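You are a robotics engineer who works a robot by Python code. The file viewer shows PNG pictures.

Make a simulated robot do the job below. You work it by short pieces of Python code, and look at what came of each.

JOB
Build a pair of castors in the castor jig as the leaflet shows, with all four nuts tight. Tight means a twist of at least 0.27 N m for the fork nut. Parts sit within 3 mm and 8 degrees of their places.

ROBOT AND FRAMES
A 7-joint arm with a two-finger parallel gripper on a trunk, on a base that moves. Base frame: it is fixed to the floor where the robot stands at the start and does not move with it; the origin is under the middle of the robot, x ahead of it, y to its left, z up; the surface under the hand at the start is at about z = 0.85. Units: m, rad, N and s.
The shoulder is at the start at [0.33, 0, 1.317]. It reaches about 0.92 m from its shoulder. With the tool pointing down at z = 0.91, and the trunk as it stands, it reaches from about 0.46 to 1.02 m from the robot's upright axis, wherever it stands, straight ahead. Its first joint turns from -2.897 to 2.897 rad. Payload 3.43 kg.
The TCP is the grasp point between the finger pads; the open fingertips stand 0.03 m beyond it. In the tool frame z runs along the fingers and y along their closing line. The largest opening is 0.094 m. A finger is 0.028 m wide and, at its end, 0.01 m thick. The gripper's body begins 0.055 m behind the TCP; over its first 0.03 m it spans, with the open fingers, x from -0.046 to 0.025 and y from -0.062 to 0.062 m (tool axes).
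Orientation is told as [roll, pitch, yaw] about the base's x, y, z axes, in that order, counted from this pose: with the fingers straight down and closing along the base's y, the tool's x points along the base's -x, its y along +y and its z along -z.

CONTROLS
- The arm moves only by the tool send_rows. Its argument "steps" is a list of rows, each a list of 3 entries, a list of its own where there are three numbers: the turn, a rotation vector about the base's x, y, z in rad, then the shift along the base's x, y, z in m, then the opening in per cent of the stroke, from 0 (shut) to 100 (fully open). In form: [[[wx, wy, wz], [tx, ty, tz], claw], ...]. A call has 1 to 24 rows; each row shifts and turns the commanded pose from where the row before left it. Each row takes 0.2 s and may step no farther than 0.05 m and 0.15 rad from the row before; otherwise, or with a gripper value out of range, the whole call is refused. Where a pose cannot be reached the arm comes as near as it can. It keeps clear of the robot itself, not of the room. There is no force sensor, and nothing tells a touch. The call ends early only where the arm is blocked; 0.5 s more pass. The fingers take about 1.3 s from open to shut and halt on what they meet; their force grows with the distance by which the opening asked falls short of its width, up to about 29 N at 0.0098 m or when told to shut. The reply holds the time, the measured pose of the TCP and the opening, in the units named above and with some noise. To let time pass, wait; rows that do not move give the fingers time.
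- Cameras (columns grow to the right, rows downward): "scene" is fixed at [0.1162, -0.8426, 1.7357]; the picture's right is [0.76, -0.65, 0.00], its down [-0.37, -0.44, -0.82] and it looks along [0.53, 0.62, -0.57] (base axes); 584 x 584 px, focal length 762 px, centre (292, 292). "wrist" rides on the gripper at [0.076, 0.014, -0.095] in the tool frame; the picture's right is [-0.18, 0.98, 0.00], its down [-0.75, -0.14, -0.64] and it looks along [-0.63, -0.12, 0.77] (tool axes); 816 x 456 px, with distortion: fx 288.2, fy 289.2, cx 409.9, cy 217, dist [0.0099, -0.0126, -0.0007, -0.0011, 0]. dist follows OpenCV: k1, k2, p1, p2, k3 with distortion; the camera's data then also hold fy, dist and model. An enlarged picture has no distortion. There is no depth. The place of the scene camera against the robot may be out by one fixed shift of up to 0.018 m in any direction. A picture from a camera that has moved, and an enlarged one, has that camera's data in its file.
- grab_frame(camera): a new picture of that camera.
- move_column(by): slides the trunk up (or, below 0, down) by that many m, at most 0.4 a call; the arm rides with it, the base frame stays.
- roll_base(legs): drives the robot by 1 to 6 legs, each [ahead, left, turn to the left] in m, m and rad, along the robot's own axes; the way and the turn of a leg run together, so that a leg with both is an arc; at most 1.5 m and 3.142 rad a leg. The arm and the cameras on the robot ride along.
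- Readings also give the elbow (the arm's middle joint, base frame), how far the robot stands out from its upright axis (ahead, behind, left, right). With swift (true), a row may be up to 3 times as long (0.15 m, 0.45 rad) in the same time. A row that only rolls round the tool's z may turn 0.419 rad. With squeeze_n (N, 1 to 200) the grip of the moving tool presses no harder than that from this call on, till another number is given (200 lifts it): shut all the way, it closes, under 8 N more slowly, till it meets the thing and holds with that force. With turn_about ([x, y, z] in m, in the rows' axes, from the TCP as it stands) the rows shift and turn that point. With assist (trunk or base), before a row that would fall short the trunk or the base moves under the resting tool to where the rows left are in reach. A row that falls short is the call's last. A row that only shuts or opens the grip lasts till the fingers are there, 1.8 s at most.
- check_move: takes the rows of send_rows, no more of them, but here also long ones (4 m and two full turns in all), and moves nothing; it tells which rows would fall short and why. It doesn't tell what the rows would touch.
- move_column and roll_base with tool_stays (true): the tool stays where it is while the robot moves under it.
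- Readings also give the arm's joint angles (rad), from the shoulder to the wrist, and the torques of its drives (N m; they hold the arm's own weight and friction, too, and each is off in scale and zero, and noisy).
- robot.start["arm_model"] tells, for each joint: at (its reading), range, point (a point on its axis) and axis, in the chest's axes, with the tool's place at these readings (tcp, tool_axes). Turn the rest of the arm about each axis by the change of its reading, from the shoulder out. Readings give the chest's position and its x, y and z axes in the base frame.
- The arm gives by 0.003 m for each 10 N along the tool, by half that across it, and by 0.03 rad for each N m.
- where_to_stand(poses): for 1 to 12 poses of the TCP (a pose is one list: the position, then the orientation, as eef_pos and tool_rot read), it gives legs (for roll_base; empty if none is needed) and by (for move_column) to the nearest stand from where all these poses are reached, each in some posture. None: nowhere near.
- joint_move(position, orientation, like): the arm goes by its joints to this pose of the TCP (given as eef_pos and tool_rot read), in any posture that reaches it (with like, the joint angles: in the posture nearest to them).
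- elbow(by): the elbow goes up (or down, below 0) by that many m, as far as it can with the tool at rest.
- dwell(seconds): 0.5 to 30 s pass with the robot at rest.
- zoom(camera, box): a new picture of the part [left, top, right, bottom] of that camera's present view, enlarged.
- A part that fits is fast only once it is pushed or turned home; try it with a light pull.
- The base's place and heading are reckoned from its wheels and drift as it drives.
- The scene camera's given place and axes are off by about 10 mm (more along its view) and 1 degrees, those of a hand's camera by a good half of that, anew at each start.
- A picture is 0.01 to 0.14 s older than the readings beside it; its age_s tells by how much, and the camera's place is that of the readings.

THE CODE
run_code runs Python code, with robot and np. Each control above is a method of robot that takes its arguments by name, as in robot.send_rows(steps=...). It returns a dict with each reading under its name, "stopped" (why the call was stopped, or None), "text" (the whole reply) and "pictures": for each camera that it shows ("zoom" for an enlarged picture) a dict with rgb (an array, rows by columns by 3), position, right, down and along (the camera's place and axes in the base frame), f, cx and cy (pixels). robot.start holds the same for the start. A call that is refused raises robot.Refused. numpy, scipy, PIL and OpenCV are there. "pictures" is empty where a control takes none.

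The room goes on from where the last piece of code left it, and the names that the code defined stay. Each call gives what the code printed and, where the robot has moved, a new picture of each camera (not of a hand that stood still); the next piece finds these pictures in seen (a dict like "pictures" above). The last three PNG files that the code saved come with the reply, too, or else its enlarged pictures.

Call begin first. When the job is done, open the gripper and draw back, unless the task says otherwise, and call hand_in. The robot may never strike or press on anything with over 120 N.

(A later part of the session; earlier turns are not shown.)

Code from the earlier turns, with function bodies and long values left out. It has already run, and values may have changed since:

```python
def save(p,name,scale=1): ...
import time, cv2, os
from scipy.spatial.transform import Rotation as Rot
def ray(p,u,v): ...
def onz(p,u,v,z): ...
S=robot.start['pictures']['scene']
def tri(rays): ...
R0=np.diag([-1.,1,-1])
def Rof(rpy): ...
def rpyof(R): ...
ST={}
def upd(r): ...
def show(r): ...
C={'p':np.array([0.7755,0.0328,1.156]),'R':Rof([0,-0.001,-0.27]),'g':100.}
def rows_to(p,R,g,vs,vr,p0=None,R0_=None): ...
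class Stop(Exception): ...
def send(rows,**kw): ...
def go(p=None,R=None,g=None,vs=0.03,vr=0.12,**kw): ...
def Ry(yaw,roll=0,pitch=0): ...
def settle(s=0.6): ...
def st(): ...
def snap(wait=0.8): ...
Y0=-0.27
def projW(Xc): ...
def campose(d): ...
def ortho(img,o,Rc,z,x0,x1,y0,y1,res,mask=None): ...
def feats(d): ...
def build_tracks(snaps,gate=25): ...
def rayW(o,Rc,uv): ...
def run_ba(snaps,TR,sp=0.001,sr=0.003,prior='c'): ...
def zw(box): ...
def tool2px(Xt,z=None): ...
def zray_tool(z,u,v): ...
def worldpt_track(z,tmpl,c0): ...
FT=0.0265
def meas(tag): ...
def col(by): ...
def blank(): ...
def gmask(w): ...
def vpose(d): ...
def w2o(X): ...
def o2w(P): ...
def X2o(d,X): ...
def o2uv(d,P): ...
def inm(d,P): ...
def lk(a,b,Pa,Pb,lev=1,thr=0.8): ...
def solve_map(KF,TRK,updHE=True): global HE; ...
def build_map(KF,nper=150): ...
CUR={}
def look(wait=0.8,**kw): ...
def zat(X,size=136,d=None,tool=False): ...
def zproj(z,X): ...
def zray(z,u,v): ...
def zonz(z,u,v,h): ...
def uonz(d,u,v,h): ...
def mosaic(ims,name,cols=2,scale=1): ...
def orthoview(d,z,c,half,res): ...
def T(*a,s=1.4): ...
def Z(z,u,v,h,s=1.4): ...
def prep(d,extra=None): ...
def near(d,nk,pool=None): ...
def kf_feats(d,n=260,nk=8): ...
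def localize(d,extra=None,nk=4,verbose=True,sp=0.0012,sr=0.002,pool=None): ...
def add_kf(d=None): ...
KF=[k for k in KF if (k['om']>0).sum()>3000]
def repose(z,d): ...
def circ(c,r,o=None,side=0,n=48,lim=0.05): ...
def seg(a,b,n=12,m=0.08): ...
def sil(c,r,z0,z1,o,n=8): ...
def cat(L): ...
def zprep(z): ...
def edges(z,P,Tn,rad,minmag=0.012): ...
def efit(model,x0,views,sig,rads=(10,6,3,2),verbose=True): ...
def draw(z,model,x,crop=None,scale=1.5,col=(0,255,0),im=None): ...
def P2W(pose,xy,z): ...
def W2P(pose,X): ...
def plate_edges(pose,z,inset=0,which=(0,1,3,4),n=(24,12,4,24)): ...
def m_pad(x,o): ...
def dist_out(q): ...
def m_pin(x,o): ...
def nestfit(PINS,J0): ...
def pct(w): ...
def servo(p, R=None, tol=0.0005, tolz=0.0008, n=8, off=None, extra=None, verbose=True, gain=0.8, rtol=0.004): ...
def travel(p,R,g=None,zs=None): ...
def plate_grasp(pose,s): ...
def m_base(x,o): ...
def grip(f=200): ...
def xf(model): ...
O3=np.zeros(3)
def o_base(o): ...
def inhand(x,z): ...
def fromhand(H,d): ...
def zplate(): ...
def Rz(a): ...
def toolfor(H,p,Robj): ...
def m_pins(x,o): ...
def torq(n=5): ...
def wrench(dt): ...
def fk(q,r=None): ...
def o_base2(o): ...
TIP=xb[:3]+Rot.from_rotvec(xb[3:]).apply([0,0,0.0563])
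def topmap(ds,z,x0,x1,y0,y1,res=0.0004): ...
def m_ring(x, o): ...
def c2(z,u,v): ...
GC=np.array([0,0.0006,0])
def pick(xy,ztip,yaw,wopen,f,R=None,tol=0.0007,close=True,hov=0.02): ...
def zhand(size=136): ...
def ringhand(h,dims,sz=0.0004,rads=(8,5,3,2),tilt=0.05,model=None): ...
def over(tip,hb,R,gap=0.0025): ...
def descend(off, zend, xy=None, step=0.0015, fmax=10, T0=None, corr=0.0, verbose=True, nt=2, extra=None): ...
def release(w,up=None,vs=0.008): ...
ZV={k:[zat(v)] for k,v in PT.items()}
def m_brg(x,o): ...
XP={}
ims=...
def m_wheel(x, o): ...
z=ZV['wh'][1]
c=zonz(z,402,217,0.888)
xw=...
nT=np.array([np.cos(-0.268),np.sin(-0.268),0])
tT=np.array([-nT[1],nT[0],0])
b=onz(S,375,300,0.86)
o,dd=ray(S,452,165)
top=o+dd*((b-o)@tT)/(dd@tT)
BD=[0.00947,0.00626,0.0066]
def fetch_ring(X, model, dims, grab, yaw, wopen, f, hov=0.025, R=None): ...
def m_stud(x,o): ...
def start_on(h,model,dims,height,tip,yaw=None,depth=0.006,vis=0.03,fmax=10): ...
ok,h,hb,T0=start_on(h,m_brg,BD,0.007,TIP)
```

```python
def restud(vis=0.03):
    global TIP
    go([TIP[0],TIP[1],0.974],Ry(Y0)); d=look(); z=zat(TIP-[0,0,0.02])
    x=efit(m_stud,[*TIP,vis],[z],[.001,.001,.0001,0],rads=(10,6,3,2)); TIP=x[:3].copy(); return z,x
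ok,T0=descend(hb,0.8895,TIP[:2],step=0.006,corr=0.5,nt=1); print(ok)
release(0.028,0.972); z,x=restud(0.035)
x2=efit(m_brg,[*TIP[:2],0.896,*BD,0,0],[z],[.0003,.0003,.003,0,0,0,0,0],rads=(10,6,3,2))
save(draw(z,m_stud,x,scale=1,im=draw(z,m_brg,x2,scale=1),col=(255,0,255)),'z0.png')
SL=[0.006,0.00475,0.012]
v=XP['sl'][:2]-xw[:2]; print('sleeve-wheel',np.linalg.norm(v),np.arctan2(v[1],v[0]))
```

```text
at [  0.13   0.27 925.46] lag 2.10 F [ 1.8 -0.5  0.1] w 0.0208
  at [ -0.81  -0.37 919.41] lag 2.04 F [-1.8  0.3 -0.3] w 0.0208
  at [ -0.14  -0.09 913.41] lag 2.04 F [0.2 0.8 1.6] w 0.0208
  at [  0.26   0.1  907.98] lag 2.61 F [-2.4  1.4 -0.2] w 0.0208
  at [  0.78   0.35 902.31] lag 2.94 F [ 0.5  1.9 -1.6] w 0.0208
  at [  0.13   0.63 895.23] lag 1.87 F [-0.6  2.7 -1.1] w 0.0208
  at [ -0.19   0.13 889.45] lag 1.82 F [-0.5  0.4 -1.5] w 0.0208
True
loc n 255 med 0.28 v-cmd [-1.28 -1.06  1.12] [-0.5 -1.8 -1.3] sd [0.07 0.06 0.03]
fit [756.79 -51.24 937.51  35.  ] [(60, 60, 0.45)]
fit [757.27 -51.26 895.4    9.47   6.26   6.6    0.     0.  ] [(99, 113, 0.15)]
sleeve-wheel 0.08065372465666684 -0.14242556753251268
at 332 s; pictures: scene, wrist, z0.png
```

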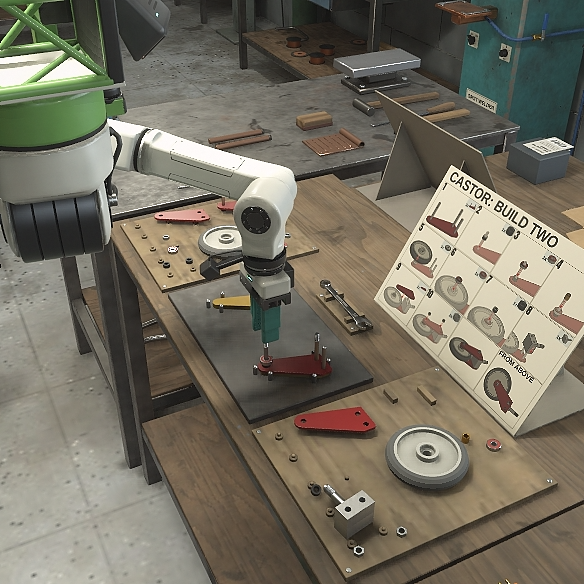

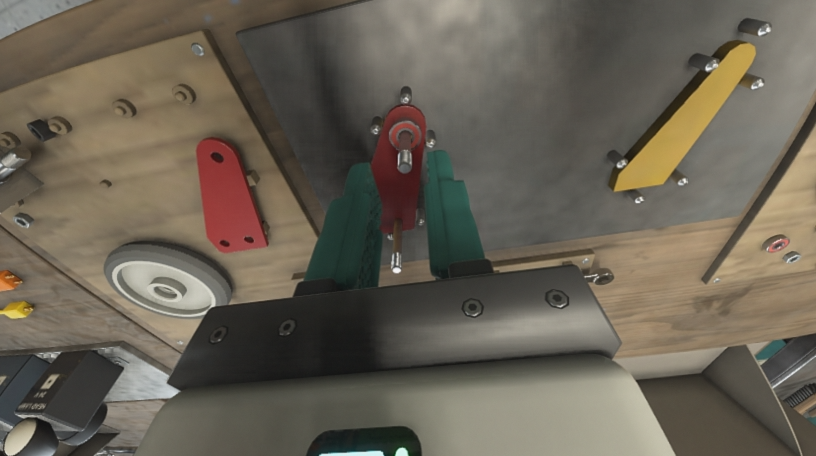

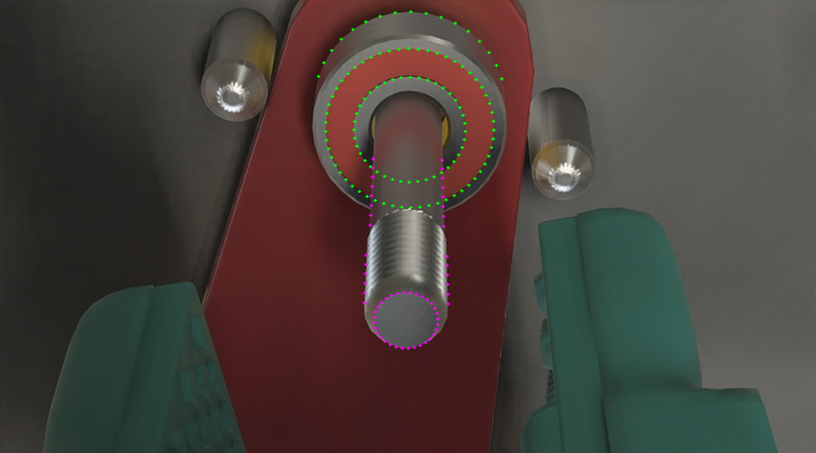

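```python
def fetch_ring(X,model,dims,grab,yaw,wopen,f,hov=0.025,xoff=0.,zs=None):
    X=np.array(X,float); R=Ry(yaw); off=GC+[xoff,0,FT]
    p=X-[0,0,grab]-R@off
    travel(p+[0,0,0.05],R,pct(wopen),zs=zs); go(p+[0,0,hov],vs=0.012); d=look(); add_kf()
    z=zat(X); x=efit(model,[*X,*dims,0,0],[z],[.003,.003,.0004,0,0,0,0,0],rads=(20,12,6,3,2)); im0=draw(z,model,x,crop=450,scale=1)
    P,Tn,w=model(x,z['o']); E,n,ww=edges(z,P,Tn,2); frac=((ww*w)>0).sum()/w.sum()
    if np.linalg.norm(x[:2]-X[:2])>0.0025 or frac<0.5: save(im0,'z1.png'); raise Stop('part is not where expected')
    X=x[:3]; tgt=X-[0,0,grab]; p=tgt-R@off
    go(p+[0,0,0.002]-0.8*(d['vp']-d['cp']),vs=0.006)
    servo(tgt,R,off=off,tol=0.0007,tolz=0.0006,n=6)
    z=zhand(); x=efit(model,[*X,*dims,0,0],[z],[.002,.002,.0003,0,0,0,0,0],rads=(10,6,3,2)); h=z['tR'].T@(x[:3]-z['tp']); print('before grip',(h*1e3).round(2))
    im1=draw(z,model,x,crop=450,scale=1)
    grip(f); go(C['p']+[0,0,0.015],vs=0.005); look(verbose=False)
    h[1]=GC[1]; h,x,z=ringhand(h,dims,sz=0.0003,rads=(14,10,6,3,2),model=model)
    mosaic([im0,im1,draw(z,model,x,crop=450,scale=1)],'z0.png',3)
    return h
h=fetch_ring(XP['sl'][:3],m_ring,SL,0.009,-0.142,0.020,15,hov=0.032,xoff=0.002)
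```

```text
loc n 206 med 0.68 v-cmd [-0.89 -1.28  0.79] [-1.2  6.  -7.2] sd [0.08 0.11 0.06]
fit [ 885.67 -380.83  874.45    6.      4.75   12.      0.      0.  ] [(112, 113, 0.28)]
 servo 0 [-0.35 -0.55  2.57] [-1.5  4.6 -7.1] n 278 sd 0.09
 servo 1 [-0.12 -0.53  0.19] [-0.8 -5.9  1.3] n 273 sd 0.09
fit [ 885.76 -380.83  874.34    6.      4.75   12.      0.      0.  ] [(109, 113, 0.22)]
before grip [ 1.82  1.15 17.81]
grip w 0.0108
fit [ 885.87 -381.41  890.08    6.      4.75   12.      5.69   -5.76] [(59, 113, 0.19)]
  in hand [ 1.47  0.54 17.88] tilt [ 0.006 -0.006]
at 345 s; pictures: scene, wrist, z0.png
```

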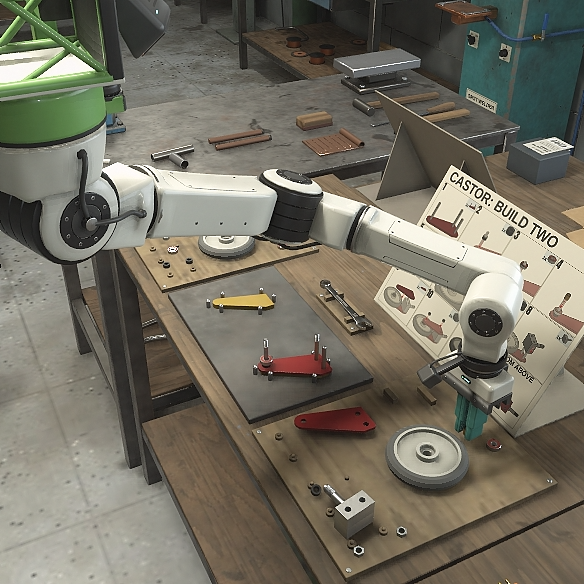

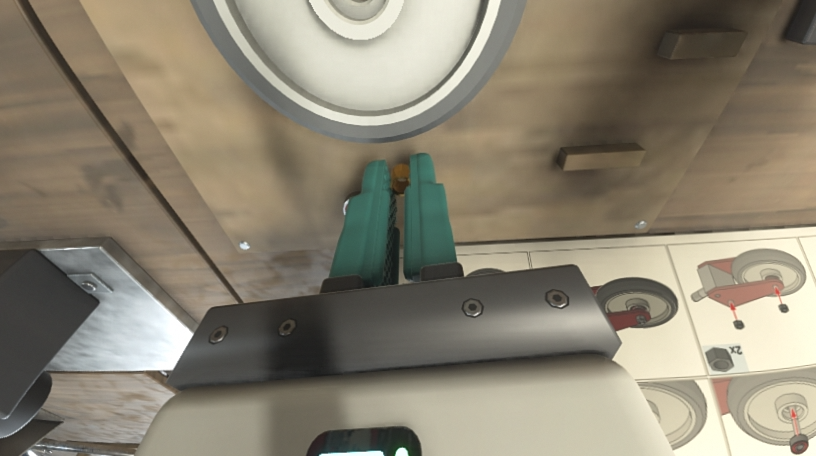

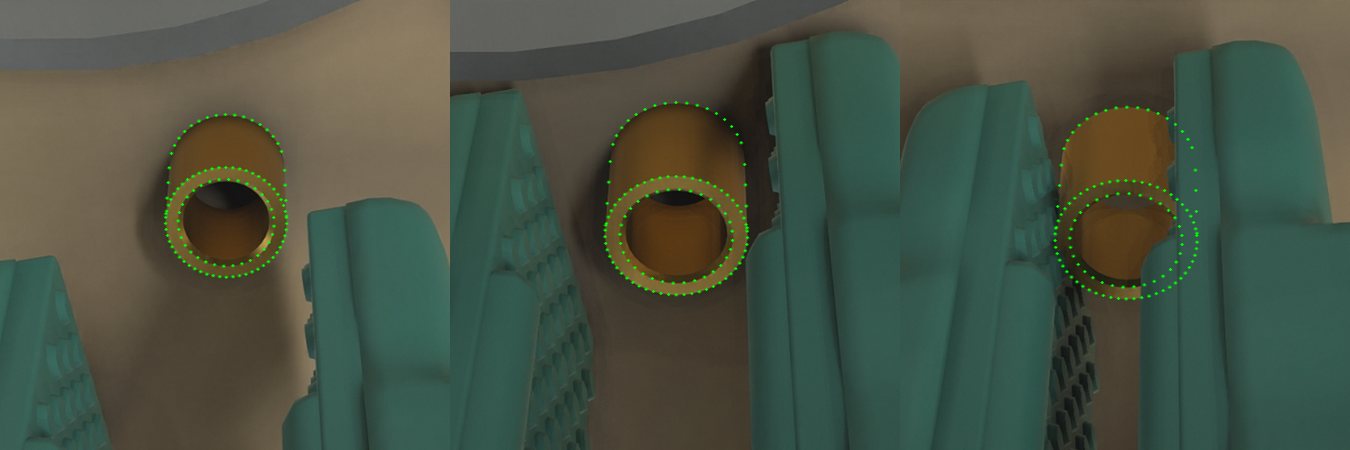

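```python
ok,h,hb,T0=start_on(h,m_ring,SL,0.012,TIP,depth=0.008)
if ok:
    ok,T0=descend(hb,0.8962,TIP[:2],step=0.006,corr=0.5,nt=1); print(ok)
if ok:
    release(0.019,0.972); z,x=restud(0.027)
    x2=efit(m_ring,[*TIP[:2],0.908,*SL,0,0],[z],[.0003,.0003,.003,0,0,0,0,0],rads=(10,6,3,2))
    save(draw(z,m_stud,x,scale=1,im=draw(z,m_ring,x2,scale=1),col=(255,0,255)),'z0.png')
```

```text
fit [755.38 -53.23 954.18   6.     4.75  12.     5.37   0.17] [(64, 113, 0.12)]
  in hand [ 1.45  0.55 17.88] tilt [0.005 0.   ]
 servo 0 [-1.44 -1.97  2.69] [1.2 1.1 2.8] n 273 sd 0.07
 servo 1 [ 0.01 -0.44  0.3 ] [1.3 1.4 2.7] n 269 sd 0.06
 servo 2 [ 0.04 -0.43  0.31] [1.5 1.5 2.8] n 275 sd 0.07
 servo 3 [-0.42  0.47  0.62] [1.3 1.3 2.8] n 270 sd 0.07
 servo 4 [-0.11  0.62 -0.09] [1.2 1.4 2.7] n 259 sd 0.07
 servo 5 [ 0.82  0.01 -0.46] [1.2 1.4 2.7] n 266 sd 0.06
 servo 6 [-0.45 -0.05 -0.81] [1.1 1.6 2.6] n 271 sd 0.07
 servo 7 [-0.24  0.02 -0.14] [1.3 1.6 2.6] n 272 sd 0.07
  at [ -0.1    0.1  938.01] lag 1.50 F [-0.3  0.9  0.2] w 0.0108
  at [  0.04   0.16 936.64] lag 1.62 F [-1.   0.3  0.9] w 0.0108
  at [ -0.12  -0.4  935.05] lag 1.54 F [0.2 0.5 0.1] w 0.0108
  at [  0.02  -0.32 933.71] lag 1.69 F [-0.6  0.9  0.9] w 0.0108
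  at [  0.37  -0.13 932.  ] lag 1.49 F [-1.2  0.6  0.4] w 0.0108
  at [  0.57  -0.09 930.64] lag 1.63 F [-1.4 -0.1  1. ] w 0.0108
  at [  0.07  -0.76 930.27] lag 2.39 F [-0.4  0.7 -0.7] w 0.0108
  at [  0.25  -0.67 928.92] lag 1.80 F [-1.3 -0.1  0.2] w 0.0108
ok True
fit [757.15 -51.99 940.76   6.     4.75  12.     5.16  -1.04] [(61, 113, 0.15)]
  in hand [ 1.34  0.51 18.05] tilt [ 0.005 -0.001]
  at [ -0.18   0.01 923.18] lag 2.05 F [ 1.5 -1.1 -0.6] w 0.0108
  at [ -0.13   0.55 916.92] lag 1.80 F [-0.  -0.5 -0.8] w 0.0108
  at [ -0.53   0.27 910.44] lag 1.32 F [ 2.5  2.4 -0.9] w 0.0108
  at [ -0.23   0.74 905.15] lag 2.03 F [ 1.8  1.4 -1.3] w 0.0108
  at [ -0.55   0.14 898.89] lag 1.76 F [ 2.7 -0.4 -1.4] w 0.0108
  at [ -0.27   0.24 896.69] lag 2.26 F [ 2.5  1.1 -2.6] w 0.0108
  at [ -0.43  -0.2  896.03] lag 2.19 F [ 2.6 -0.3 -1.5] w 0.0108
True
loc n 246 med 0.26 v-cmd [-2.82 -1.81  2.48] [ 0.7  1.4 -2.4] sd [0.07 0.07 0.03]
fit [756.45 -51.08 937.49  27.  ] [(60, 60, 0.51)]
fit [756.33 -51.38 906.25   6.     4.75  12.     0.     0.  ] [(104, 113, 0.19)]
at 390 s; pictures: scene, wrist, z1.png, z0.png
```

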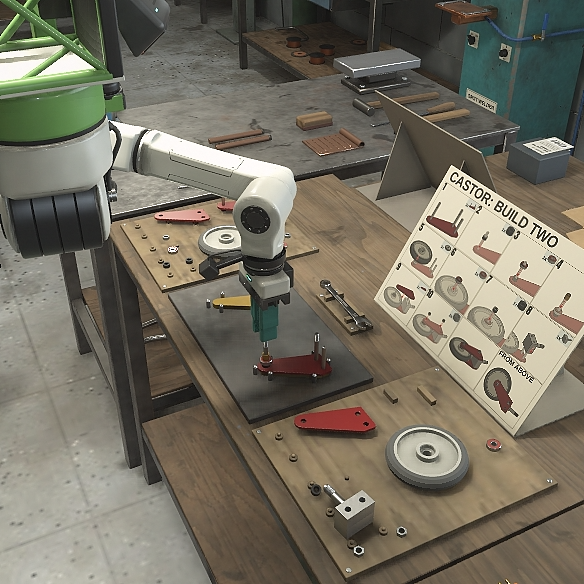

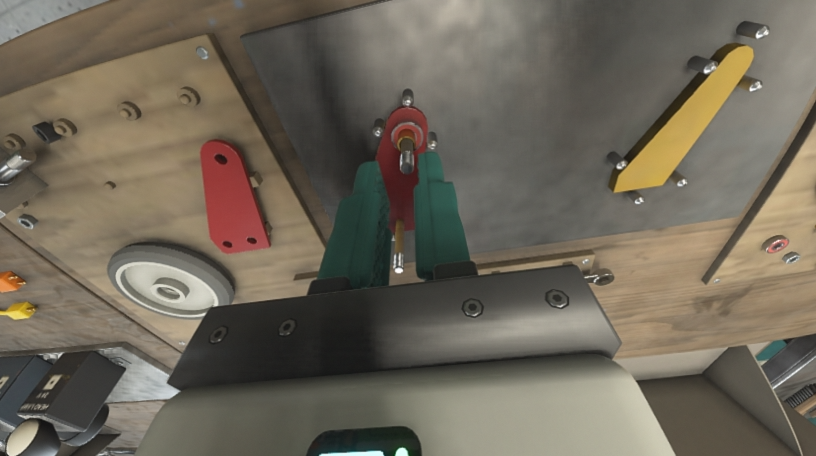

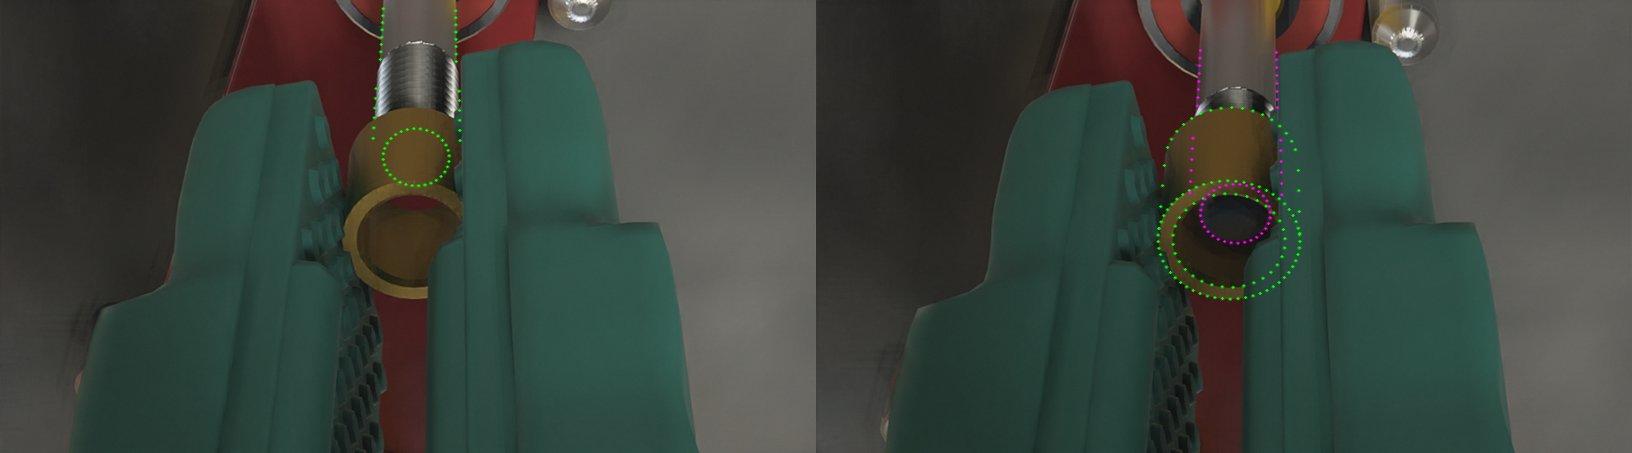

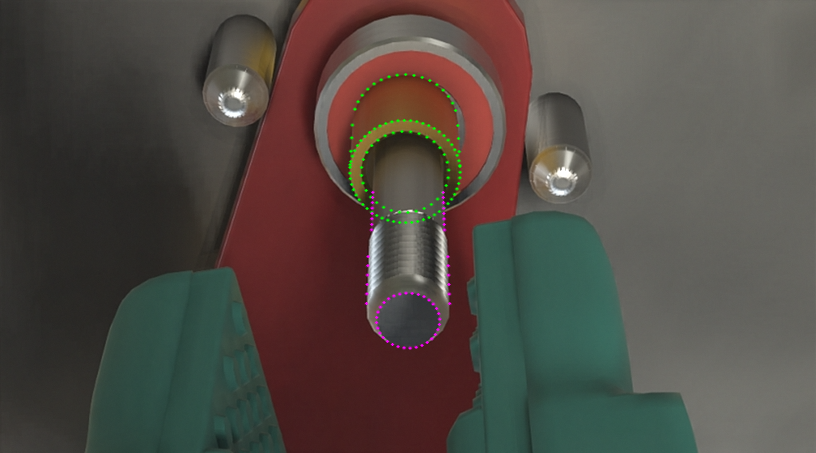

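```python
def sync(k=0.8):
    d=CUR['d']; e=k*(d['vp']-d['cp']); C['p']=C['p']+e; d['cp']=d['cp']+e
sync()
def m_whl(x,o):
    R=Rot.from_rotvec([x[6],x[7],0]).as_matrix(); ol=(o-x[:3])@R
    P,Tn,w=cat([circ(O3,x[3],n=60),circ(O3,x[4],n=30),circ([0,0,-0.002],0.0458,n=90),circ([0,0,-0.002],0.0498,n=90),circ([0,0,-x[5]],x[3],ol,1,n=40,lim=0.3)])
    return P@R.T+x[:3],Tn@R.T,w
WD=[0.01692,0.0122,0.009]
def zwheel(): return [zat([0,0,0.02],136,tool=True),zat([0.02,0,0.02],330,tool=True)]
def fetch_wheel(X,yaw):
    X=np.array(X,float); R=Ry(yaw); off=GC+[0,0,FT]; grab=0.007
    p=X-[0,0,grab]-R@off
    travel(p+[0,0,0.05],R,pct(0.046)); go(p+[0,0,0.025],vs=0.012); d=look(); sync(0.5); add_kf()
    zs=[zat(X),zat(X,300)]; x=efit(m_whl,[*X,*WD,0,0],zs,[.003,.003,.0006,0,.0005,0,.005,.005],rads=(16,10,6,3,2))
    if np.linalg.norm(x[:2]-X[:2])>0.0025: mosaic([draw(z,m_whl,x,scale=1) for z in zs],'z1.png'); raise Stop('part is not where expected')
    X=x[:3]; tgt=X-[0,0,grab]; p=tgt-R@off
    go(p+[0,0,0.002]-0.5*(d['vp']-d['cp']),vs=0.006)
    servo(tgt,R,off=off,tol=0.0006,tolz=0.0006,n=6)
    zs=zwheel(); x=efit(m_whl,[*X,*WD,0,0],zs,[.002,.002,.0005,0,0,0,.005,.005],rads=(8,5,3,2)); z=zs[0]; h=z['tR'].T@(x[:3]-z['tp']); print('before grip',(h*1e3).round(2))
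    grip(200); go(C['p']+[0,0,0.015],vs=0.004); look()
    return wheelhand(h)
def wheelhand(h):
    d=CUR['d']; zs=zwheel(); x=efit(m_whl,[*(d['vp']+d['vR']@h),*WD,0,0],zs,[.002,.002,.0005,0,0,0,.05,.05],rads=(10,6,3,2)); z=zs[0]
    H=inhand(np.array([*x[:3],x[6],x[7],0]),z); print('in hand',(H[0]*1e3).round(2),'tilt',x[6:].round(3),'w',ST['w'])
    mosaic([draw(z,m_whl,x,scale=1,col=(255,0,0)) for z in zs],'z0.png'); return H
H=fetch_wheel(xw[:3],Y0)
```

```text
loc n 204 med 0.64 v-cmd [-1.01 -0.54 -1.18] [ 0.2  1.1 -3.3] sd [0.14 0.18 0.12]
fit [ 805.26 -369.11  889.1    16.92   12.34    9.     -0.38   -1.78] [(105, 287, 0.15), (220, 287, 0.14)]
 servo 0 [ 0.59 -0.23  2.25] [ 0.7  0.9 -3.4] n 254 sd 0.09
 servo 1 [0.43 0.19 0.44] [ 0.9  1.2 -3.1] n 248 sd 0.09
fit [ 805.2  -369.28  888.95   16.92   12.2     9.     -0.11   -3.52] [(101, 286, 0.21), (210, 286, 0.18)]
before grip [ 0.38  0.13 20.08]
grip w 0.0326
loc n 265 med 0.47 v-cmd [0.3  0.09 0.62] [ 0.6  1.2 -3.3] sd [0.06 0.08 0.04]
fit [ 805.3  -368.59  905.02   16.92   12.2     9.     -1.84   -5.08] [(87, 286, 0.29), (192, 286, 0.2)]
in hand [ 0.04  0.7  19.68] tilt [-0.002 -0.005] w 0.0326
at 402 s; pictures: scene, wrist, z0.png
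```

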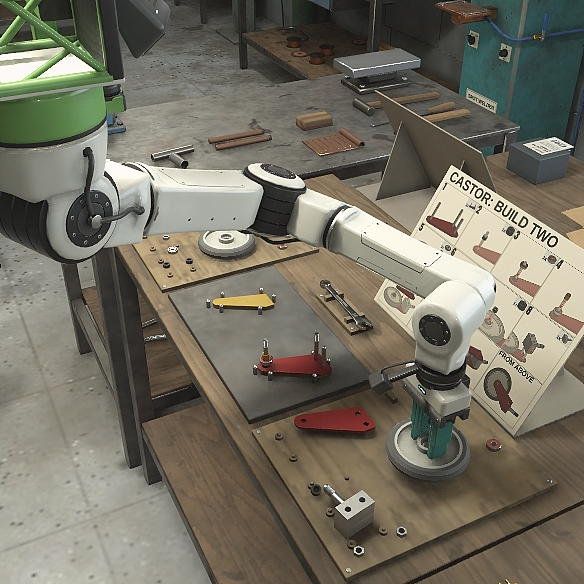

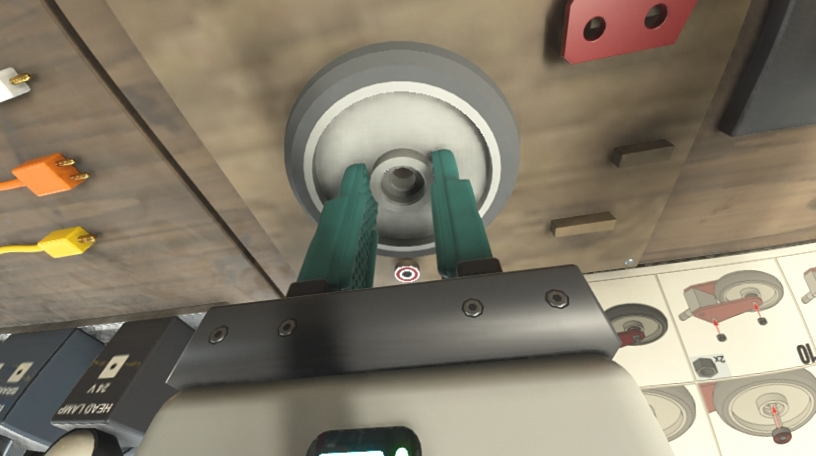

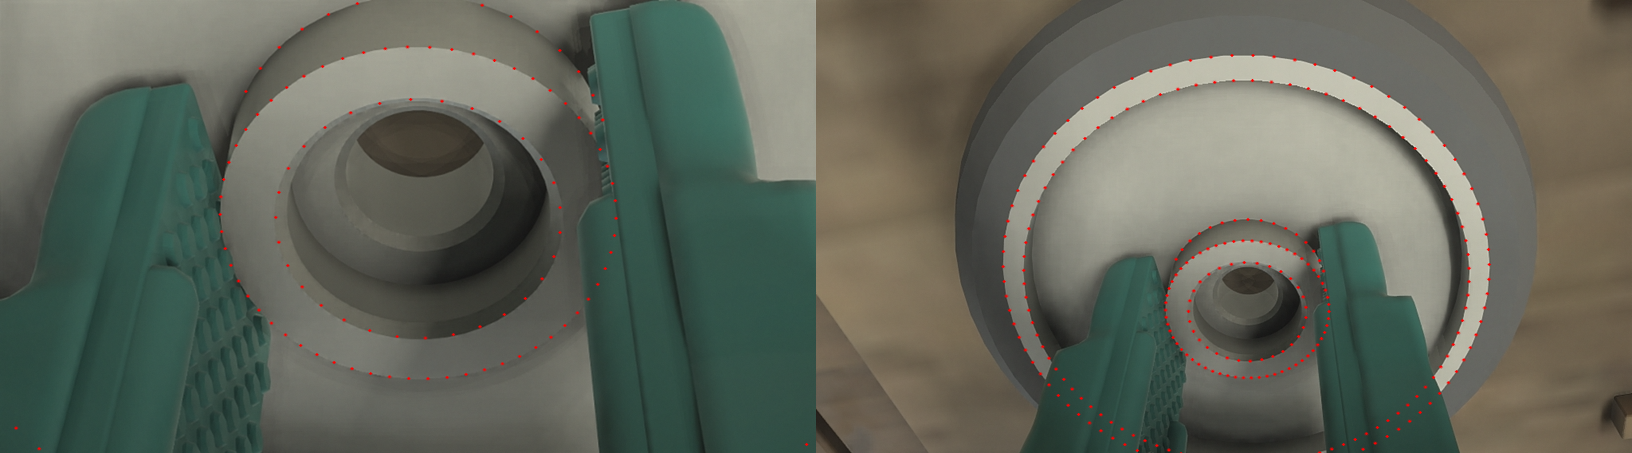

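```python
def wheelmask(H):
    m=np.full((456,816),255,np.uint8); a=np.linspace(0,2*np.pi,40)
    pts=np.array([[H[0][0]+0.066*np.cos(t),H[0][1]+0.066*np.sin(t),H[0][2]+dz] for t in a for dz in (0.002,0.024)])
    cv2.fillPoly(m,[cv2.convexHull(tool2px(pts).astype(np.int32))],0); return m
def put_wheel_1(H,tip):
    global WM
    WM=wheelmask(H); R=Rz(Y0)@R0; 
    hb=H[0]+H[1]@[0,0,-0.026]
    p=tip+[0,0,0.004]-R@hb
    go([C['p'][0],C['p'][1],1.0],vs=0.012); go([p[0],p[1],1.0],R,vs=0.02); go(p,vs=0.005); look(extra=WM)
    H=wheelhand(H[0]); hb=H[0]+H[1]@[0,0,-0.026]
    servo(tip+[0,0,0.003],R,off=hb,tol=0.0005,tolz=0.0015,n=8,extra=WM)
    ok,T0=descend(hb,tip[2]-0.020,tip[:2],step=0.004,corr=0.6,extra=WM); print(ok)
    return ok,H,hb,T0
ok,H,hb,T0=put_wheel_1(H,TIP)
z=zhand(); save(draw(z,m_stud,[*TIP,0.02],scale=1),'z1.png')
```

```text
loc n 168 med 0.23 v-cmd [0.33 0.92 0.87] [ 1.   2.4 -2.7] sd [0.1  0.09 0.04]
fit [756.59 -50.07 968.35  16.92  12.2    9.    -1.93  -4.41] [(86, 286, 0.26), (199, 286, 0.2)]
in hand [ 0.03  0.7  19.69] tilt [-0.002 -0.004] w 0.0326
 servo 0 [0.26 0.95 1.85] [ 1.2  2.4 -2.7] n 168 sd 0.1
 servo 1 [ 0.45  0.97 -0.09] [ 1.   2.3 -2.6] n 174 sd 0.1
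 servo 2 [-0.7  -0.52 -0.  ] [ 1.1  2.3 -2.6] n 174 sd 0.09
 servo 3 [0.25 0.39 0.1 ] [ 1.   2.5 -2.6] n 172 sd 0.1
  at [ -0.29  -1.03 936.73] lag 0.73 F [0.  0.1 0.1] w 0.0326
  at [  0.37  -0.71 932.79] lag 0.78 F [-0.9 -0.2  0.2] w 0.0326
  at [  0.11   0.19 928.3 ] lag 0.30 F [-0.  -0.5 -0.9] w 0.0326
  at [ -0.16  -0.46 924.93] lag 0.93 F [ 2.5 -0.4 -1. ] w 0.0326
  at [  0.73   0.18 920.34] lag 0.34 F [ 0.6  0.1 -0.8] w 0.0326
  at [ -0.36   0.24 918.  ] lag 0.85 F [ 1.5  0.4 -0.2] w 0.0326
  at [ -0.19   0.27 917.07] lag 0.51 F [ 0.9 -0.7 -0.7] w 0.0326
True
at 428 s; pictures: scene, wrist, z0.png, z1.png
```

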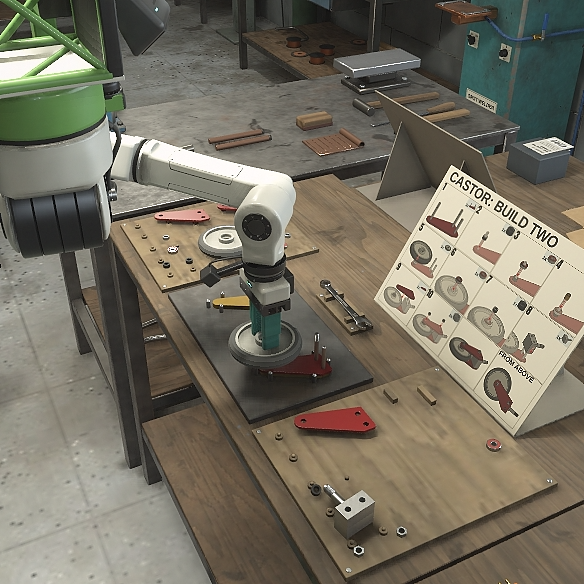

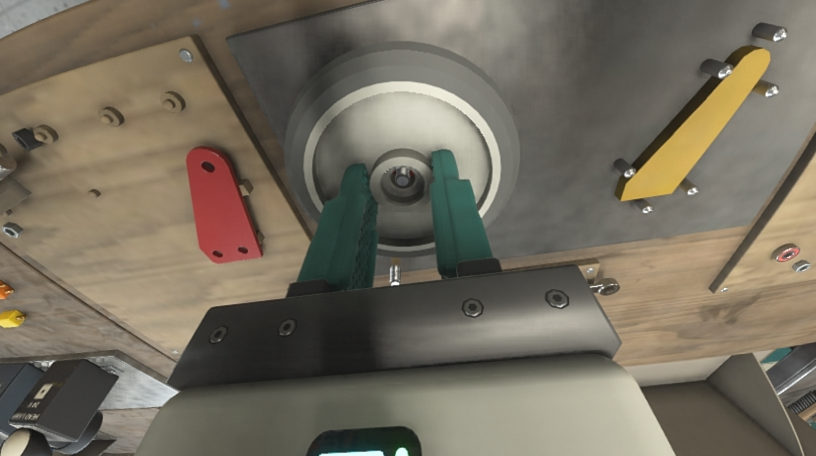

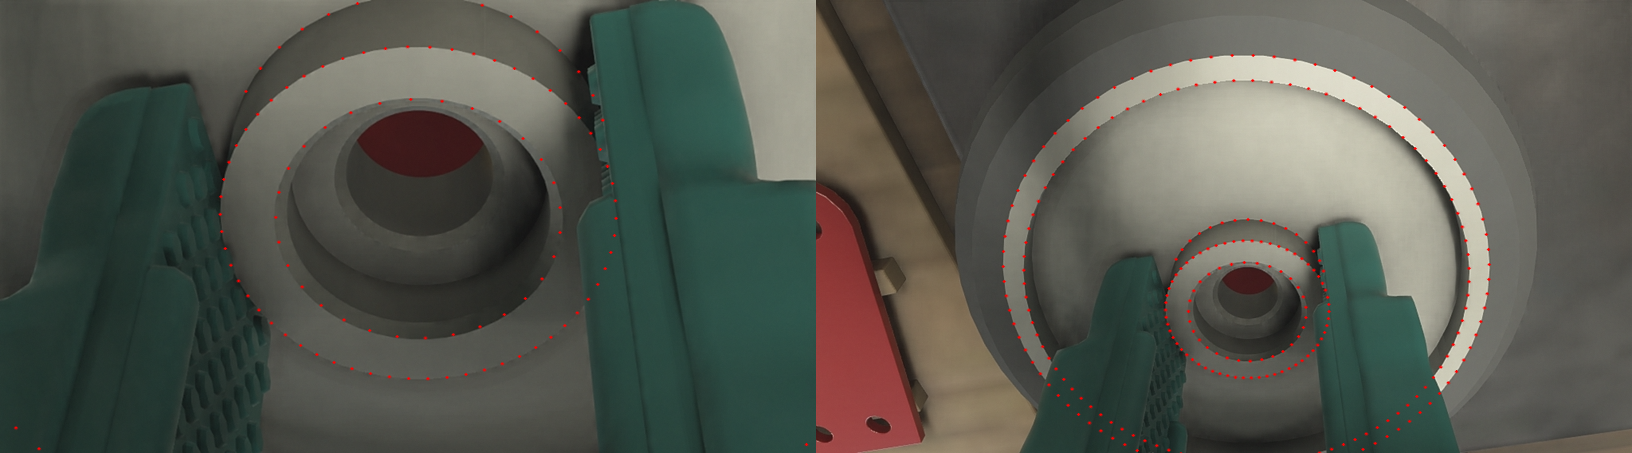

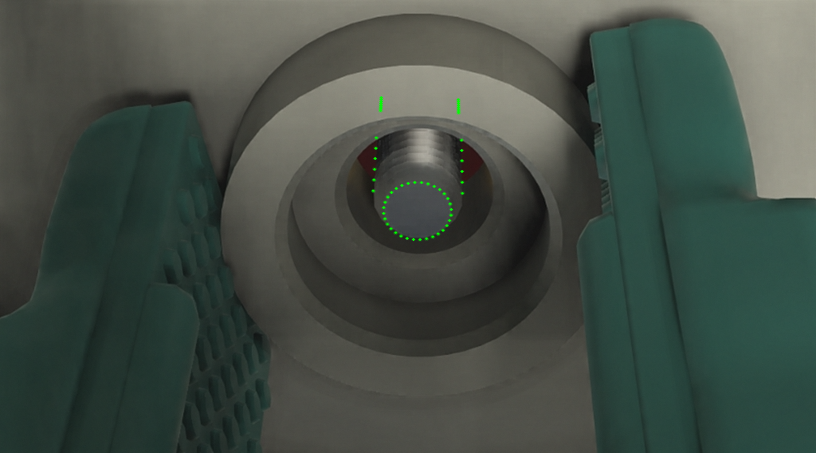

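```python
ok,T0=descend(hb,0.903,TIP[:2],step=0.005,corr=0.6,extra=WM)
ok,T0=descend(hb,0.8875,TIP[:2],step=0.0015,corr=0.5,extra=WM,fmax=12); print(ok)
H2=wheelhand(H[0])
```

```text
at [ -0.05  -0.23 912.39] lag 0.84 F [ 0.3 -0.9 -0.7] w 0.0326
  at [ -0.57   0.07 906.63] lag 0.08 F [ 1.  -1.2 -1.3] w 0.0326
  at [ -0.15   0.24 903.76] lag 0.83 F [ 0.8 -0.4 -0.7] w 0.0326
  at [  0.83  -0.35 902.84] lag 0.68 F [ 2.2 -0.5 -1.1] w 0.0326
  at [ -0.3   -0.34 901.49] lag 0.82 F [-0.4  1.3 -0.6] w 0.0326
  at [  0.65  -0.91 899.59] lag 0.43 F [-2.   2.2 -0.1] w 0.0326
  at [ -0.19   0.19 898.22] lag 0.56 F [ 0.3  0.6 -0.2] w 0.0326
  at [  0.08   0.31 896.89] lag 0.72 F [-0.6  0.9 -0.9] w 0.0326
  at [  0.4    0.48 895.53] lag 0.87 F [ 0.   1.4 -0.5] w 0.0326
  at [  0.07  -0.11 894.25] lag 1.08 F [ 1.8  0.9 -1.2] w 0.0326
  at [  0.27   0.01 892.36] lag 0.69 F [ 0.4  0.9 -0.8] w 0.0326
  at [  0.29   0.49 891.01] lag 0.84 F [-1.7  0.4 -0.3] w 0.0326
  at [ -0.39  -0.5  889.67] lag 1.00 F [-0.2  0.7 -1. ] w 0.0326
  at [  0.44   0.26 888.03] lag 0.87 F [ 0.1  0.9 -0.3] w 0.0326
  at [  0.07   0.74 888.01] lag 1.44 F [0.2 0.2 2.2] w 0.0326
  at [ -0.03   0.57 887.97] lag 2.01 F [2.  3.  4.5] w 0.0326
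  at [  0.04   0.33 887.97] lag 2.60 F [-0.5  2.8  4.3] w 0.0326
  at [  0.     0.23 887.94] lag 3.17 F [0.5 2.2 7.5] w 0.0326
  at [ -0.09   0.11 887.93] lag 3.76 F [0.6 2.2 7.6] w 0.0326
  at [ -0.08   0.07 887.93] lag 4.36 F [ 1.   3.  10.1] w 0.0326
  at [ -0.09   0.02 887.91] lag 4.95 F [0.8 2.1 9.6] w 0.0326
  at [ -0.07  -0.07 887.88] lag 5.51 F [-0.4  2.4 15.6] w 0.0326
False
fit [756.22 -51.16 913.88  16.92  12.2    9.     0.47  -6.96] [(71, 286, 0.36), (189, 286, 0.21)]
in hand [ 0.03  0.7  19.69] tilt [ 0.    -0.007] w 0.0326
at 465 s; pictures: scene, wrist, z0.png
```

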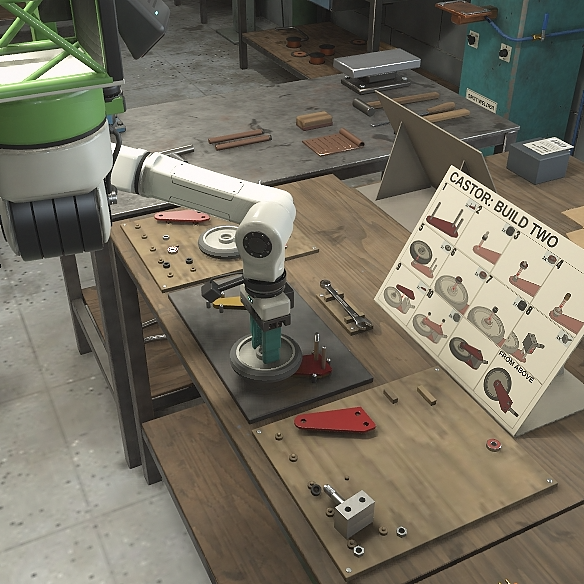

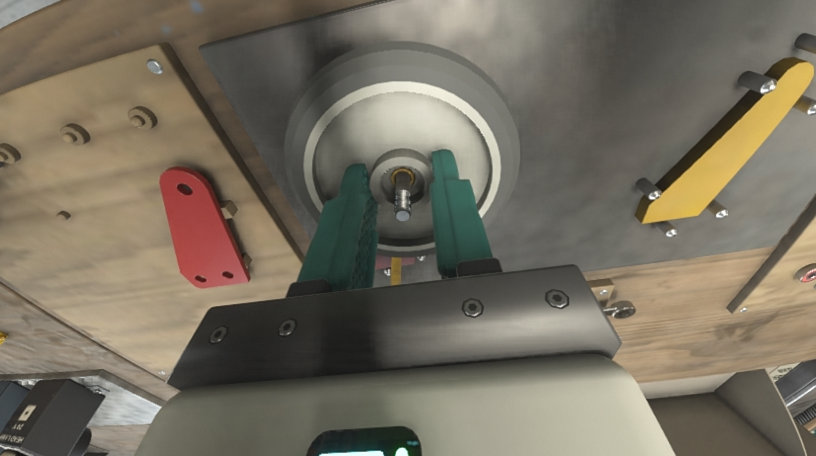

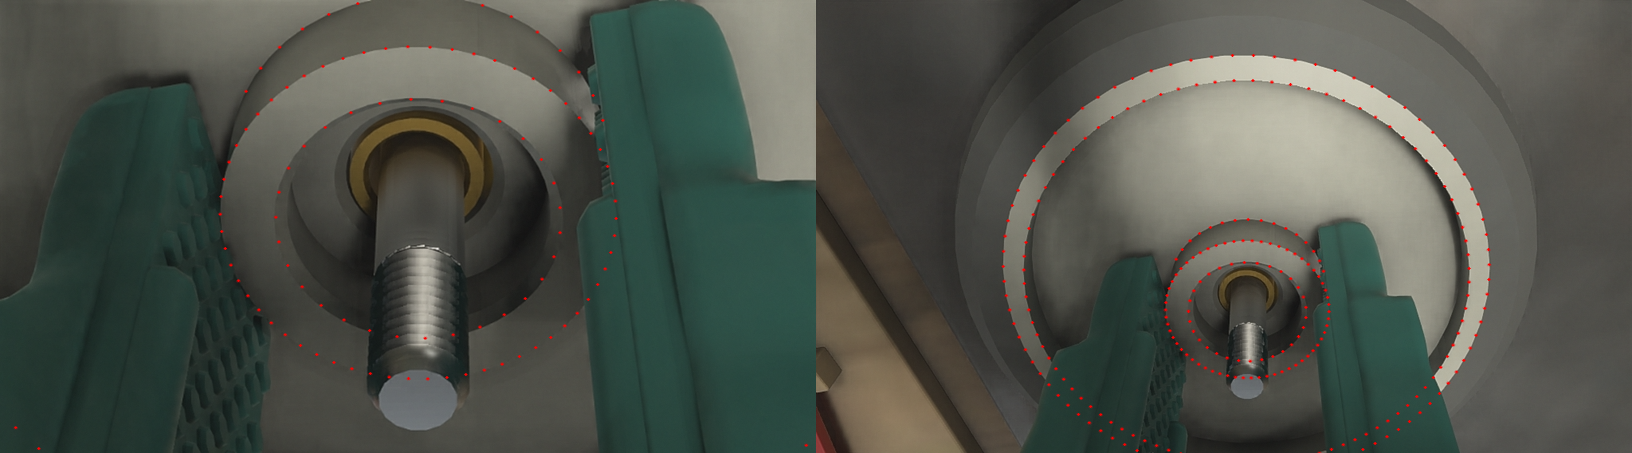

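```python
def unload(lag0=0.0008):
    d=CUR['d']; e=d['vp']-d['cp']; go(C['p']+[0.5*e[0],0.5*e[1],max(0,e[2]-lag0)],vs=0.002)
unload(); release(0.041,0.974); z,x=restud(0.027); sync(0.5); add_kf()
z2=zat([*TIP[:2],0.914],330); xw2=efit(m_whl,[*TIP[:2],0.914,*WD,0,0],[z,z2],[.001,.001,.002,0,0,0,.03,.03],rads=(10,6,3,2))
mosaic([draw(z,m_stud,x,scale=1),draw(z2,m_whl,xw2,scale=1,col=(255,0,0))],'z1.png')
h=fetch_ring(XP['b2'][:3],m_brg,BD,0.004,Y0,0.031,15)
```

```text
loc n 205 med 0.22 v-cmd [-0.09 -0.21  0.47] [ 0.8  2.7 -2.6] sd [0.07 0.07 0.03]
fit [756.48 -51.01 937.49  27.  ] [(56, 60, 0.48)]
fit [756.27 -51.05 914.32  16.92  12.2    9.    -0.69  -1.66] [(106, 286, 0.3), (250, 286, 0.17)]
loc n 166 med 0.93 v-cmd [-0.04 -0.81 -0.38] [ 0.8  3.1 -3.7] sd [0.12 0.17 0.12]
fit [ 907.94 -417.09  870.23    9.47    6.26    6.6     0.      0.  ] [(112, 113, 0.14)]
 servo 0 [0.05 0.66 2.16] [ 0.5  2.8 -3.9] n 182 sd 0.09
 servo 1 [-0.39 -0.18  0.77] [ 0.8  2.5 -3.7] n 179 sd 0.09
 servo 2 [-0.25 -0.27  0.28] [ 1.1  2.5 -3.6] n 178 sd 0.1
fit [ 907.95 -417.16  870.12    9.47    6.26    6.6     0.      0.  ] [(112, 113, 0.24)]
before grip [-0.18  0.86 22.89]
grip w 0.0211
fit [ 907.63 -417.55  885.37    9.47    6.26    6.6    -1.55   -3.84] [(102, 113, 0.26)]
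  in hand [-0.26  0.59 22.71] tilt [-0.002 -0.004]
at 484 s; pictures: scene, wrist, z1.png, z0.png
```

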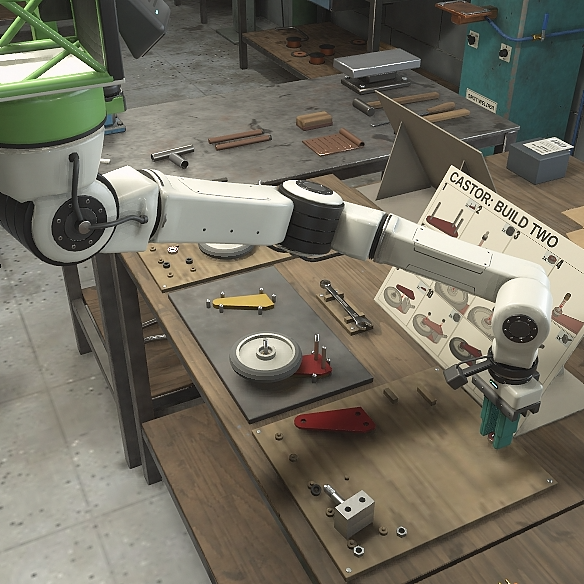

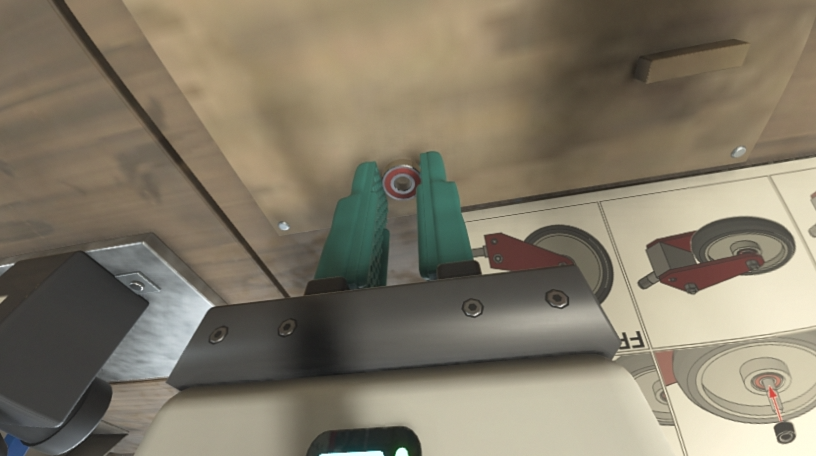

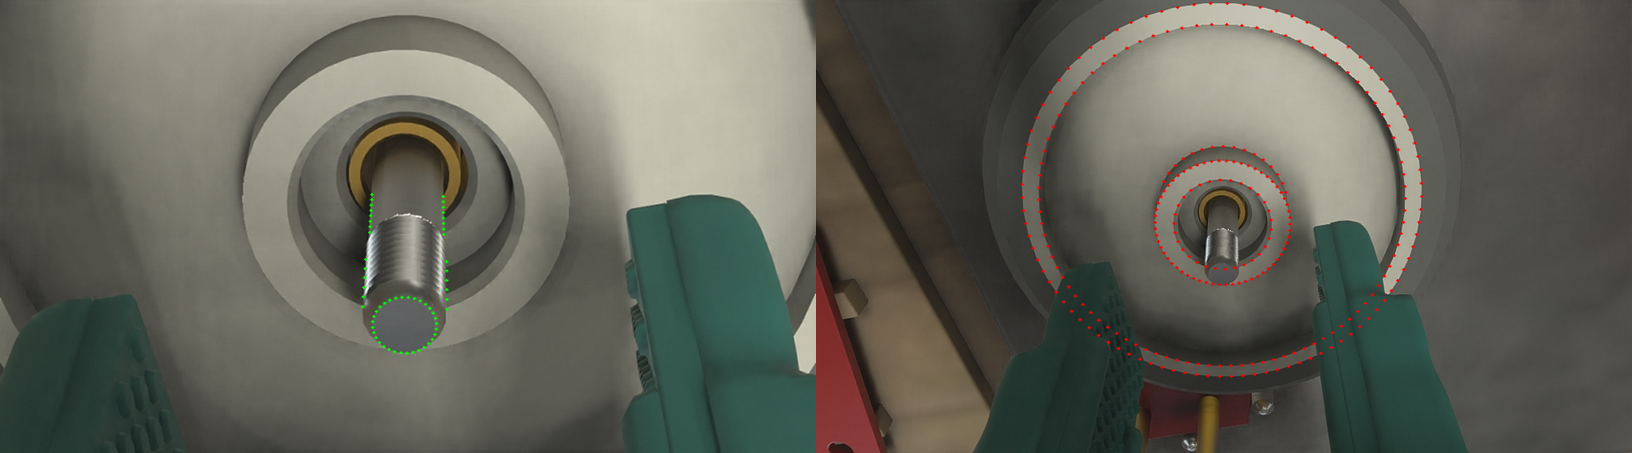

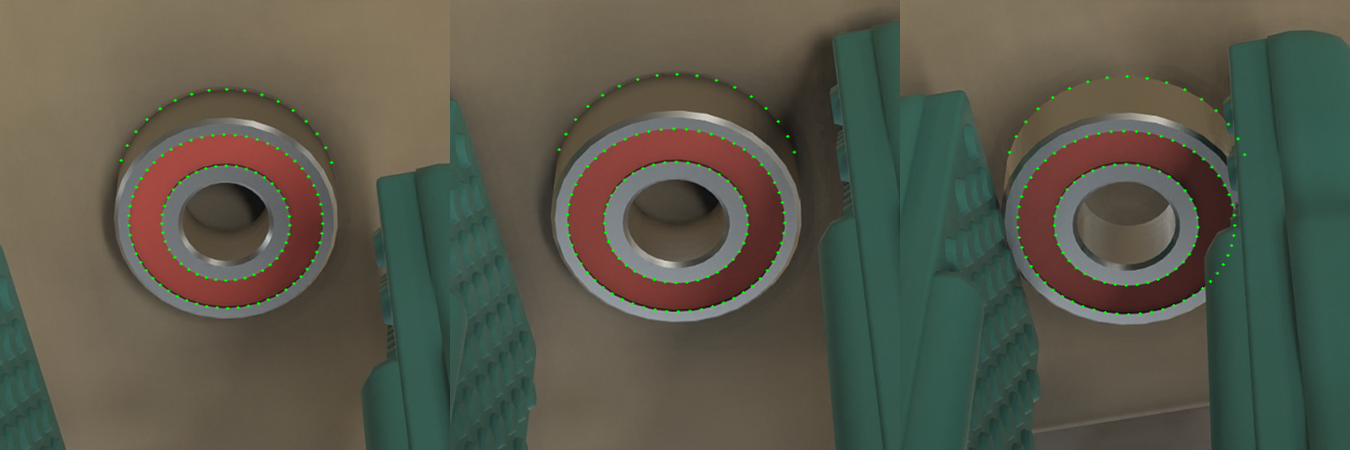

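```python
def clean_kf(k,c,r=0.07,z=0.912):
    o=k['op'][0]; Y=o+(k['X']-o)*((z-o[2])/(k['X'][:,2]-o[2]))[:,None]; keep=np.linalg.norm(Y[:,:2]-c[:2],axis=1)>r
    for n in ('X','P','sz'): k[n]=k[n][keep]
    print(keep.sum(),'of',len(keep))
clean_kf(KF[-2],TIP)
ok,h,hb,T0=start_on(h,m_brg,BD,0.007,TIP,vis=0.02)
if ok:
    ok,T0=descend(hb,0.917,TIP[:2],step=0.005,corr=0.5,nt=1)
    ok,T0=descend(hb,0.9118,TIP[:2],step=0.0015,corr=0.5,fmax=8); print(ok)
    h2,x,z=ringhand(h,BD,model=m_brg); save(draw(z,m_brg,x,scale=1),'z0.png')
```

```text
225 of 258
fit [754.84 -50.81 947.49   9.47   6.26   6.6   -1.31  -5.2 ] [(104, 113, 0.23)]
  in hand [-0.25  0.59 22.68] tilt [-0.001 -0.005]
 servo 0 [-1.65  0.21  1.02] [ 1.   2.9 -2.9] n 261 sd 0.06
 servo 1 [0.37 0.18 0.49] [ 0.9  3.  -2.8] n 264 sd 0.06
 servo 2 [-0.16 -0.59  0.13] [ 1.1  2.9 -2.9] n 261 sd 0.06
 servo 3 [ 0.36 -0.22  0.06] [ 0.9  2.8 -2.9] n 260 sd 0.06
 servo 4 [ 0.41 -0.17  0.07] [ 0.9  3.1 -2.8] n 259 sd 0.06
 servo 5 [ 0.41 -0.17  0.07] [ 0.9  2.9 -2.8] n 265 sd 0.06
 servo 6 [-0.82 -0.15  0.73] [ 0.8  3.  -2.9] n 267 sd 0.06
 servo 7 [-0.03  0.62  0.38] [ 0.9  2.7 -2.8] n 271 sd 0.06
 servo 8 [-0.54 -0.1   0.01] [ 0.8  2.9 -3. ] n 264 sd 0.06
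 servo 9 [ 0.4  -0.69 -0.35] [ 0.8  2.8 -2.9] n 256 sd 0.06
 servo 10 [ 0.43  0.84 -0.71] [ 0.7  2.6 -2.9] n 253 sd 0.06
 servo 11 [-0.    0.16 -0.05] [ 0.8  2.7 -2.9] n 261 sd 0.06
  at [  0.14   0.18 939.07] lag 1.38 F [-0.6  0.6 -0.4] w 0.0211
  at [ -0.24  -0.44 937.05] lag 0.86 F [ 1.   0.5 -0.2] w 0.0211
  at [  0.1   -0.27 935.28] lag 0.59 F [ 1.3 -0.2 -0.1] w 0.0211
  at [  0.24  -0.24 933.9 ] lag 0.71 F [ 0.5 -1.3 -0.5] w 0.0211
  at [  0.42  -0.15 932.51] lag 0.82 F [ 0.  -0.4 -1.5] w 0.0211
  at [ -0.59  -0.18 931.15] lag 0.48 F [ 0.7 -0.3 -1. ] w 0.0211
ok True
fit [755.8  -51.07 938.35   9.47   6.26   6.6   -0.05  -3.99] [(101, 113, 0.2)]
  in hand [-0.12  0.69 22.48] tilt [-0.    -0.004]
  at [ -0.02   0.03 925.52] lag -0.15 F [ 0.2  0.  -0.4] w 0.0211
  at [  0.4    0.16 921.13] lag 0.46 F [-0.  -0.8 -0.1] w 0.0211
  at [  0.11   0.32 916.99] lag 0.46 F [-0.6 -0.6 -0.8] w 0.0211
  at [  0.27   0.37 915.68] lag 0.64 F [-0.7 -0.4 -0.1] w 0.0211
  at [ -0.2   -0.3  914.31] lag 0.78 F [-0.7  0.7 -0.6] w 0.0211
  at [ -0.06  -0.29 912.96] lag 0.92 F [ 0.  -1.8  0.1] w 0.0211
  at [ -0.79  -0.32 911.76] lag 0.89 F [ 2.5 -1.2  1.2] w 0.0213
True
fit [755.48 -51.22 919.12   9.47   6.26   6.6    1.3   -1.31] [(98, 113, 0.22)]
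  in hand [-0.01  0.65 22.32] tilt [ 0.001 -0.001]
at 528 s; pictures: scene, wrist, z1.png, z0.png
```

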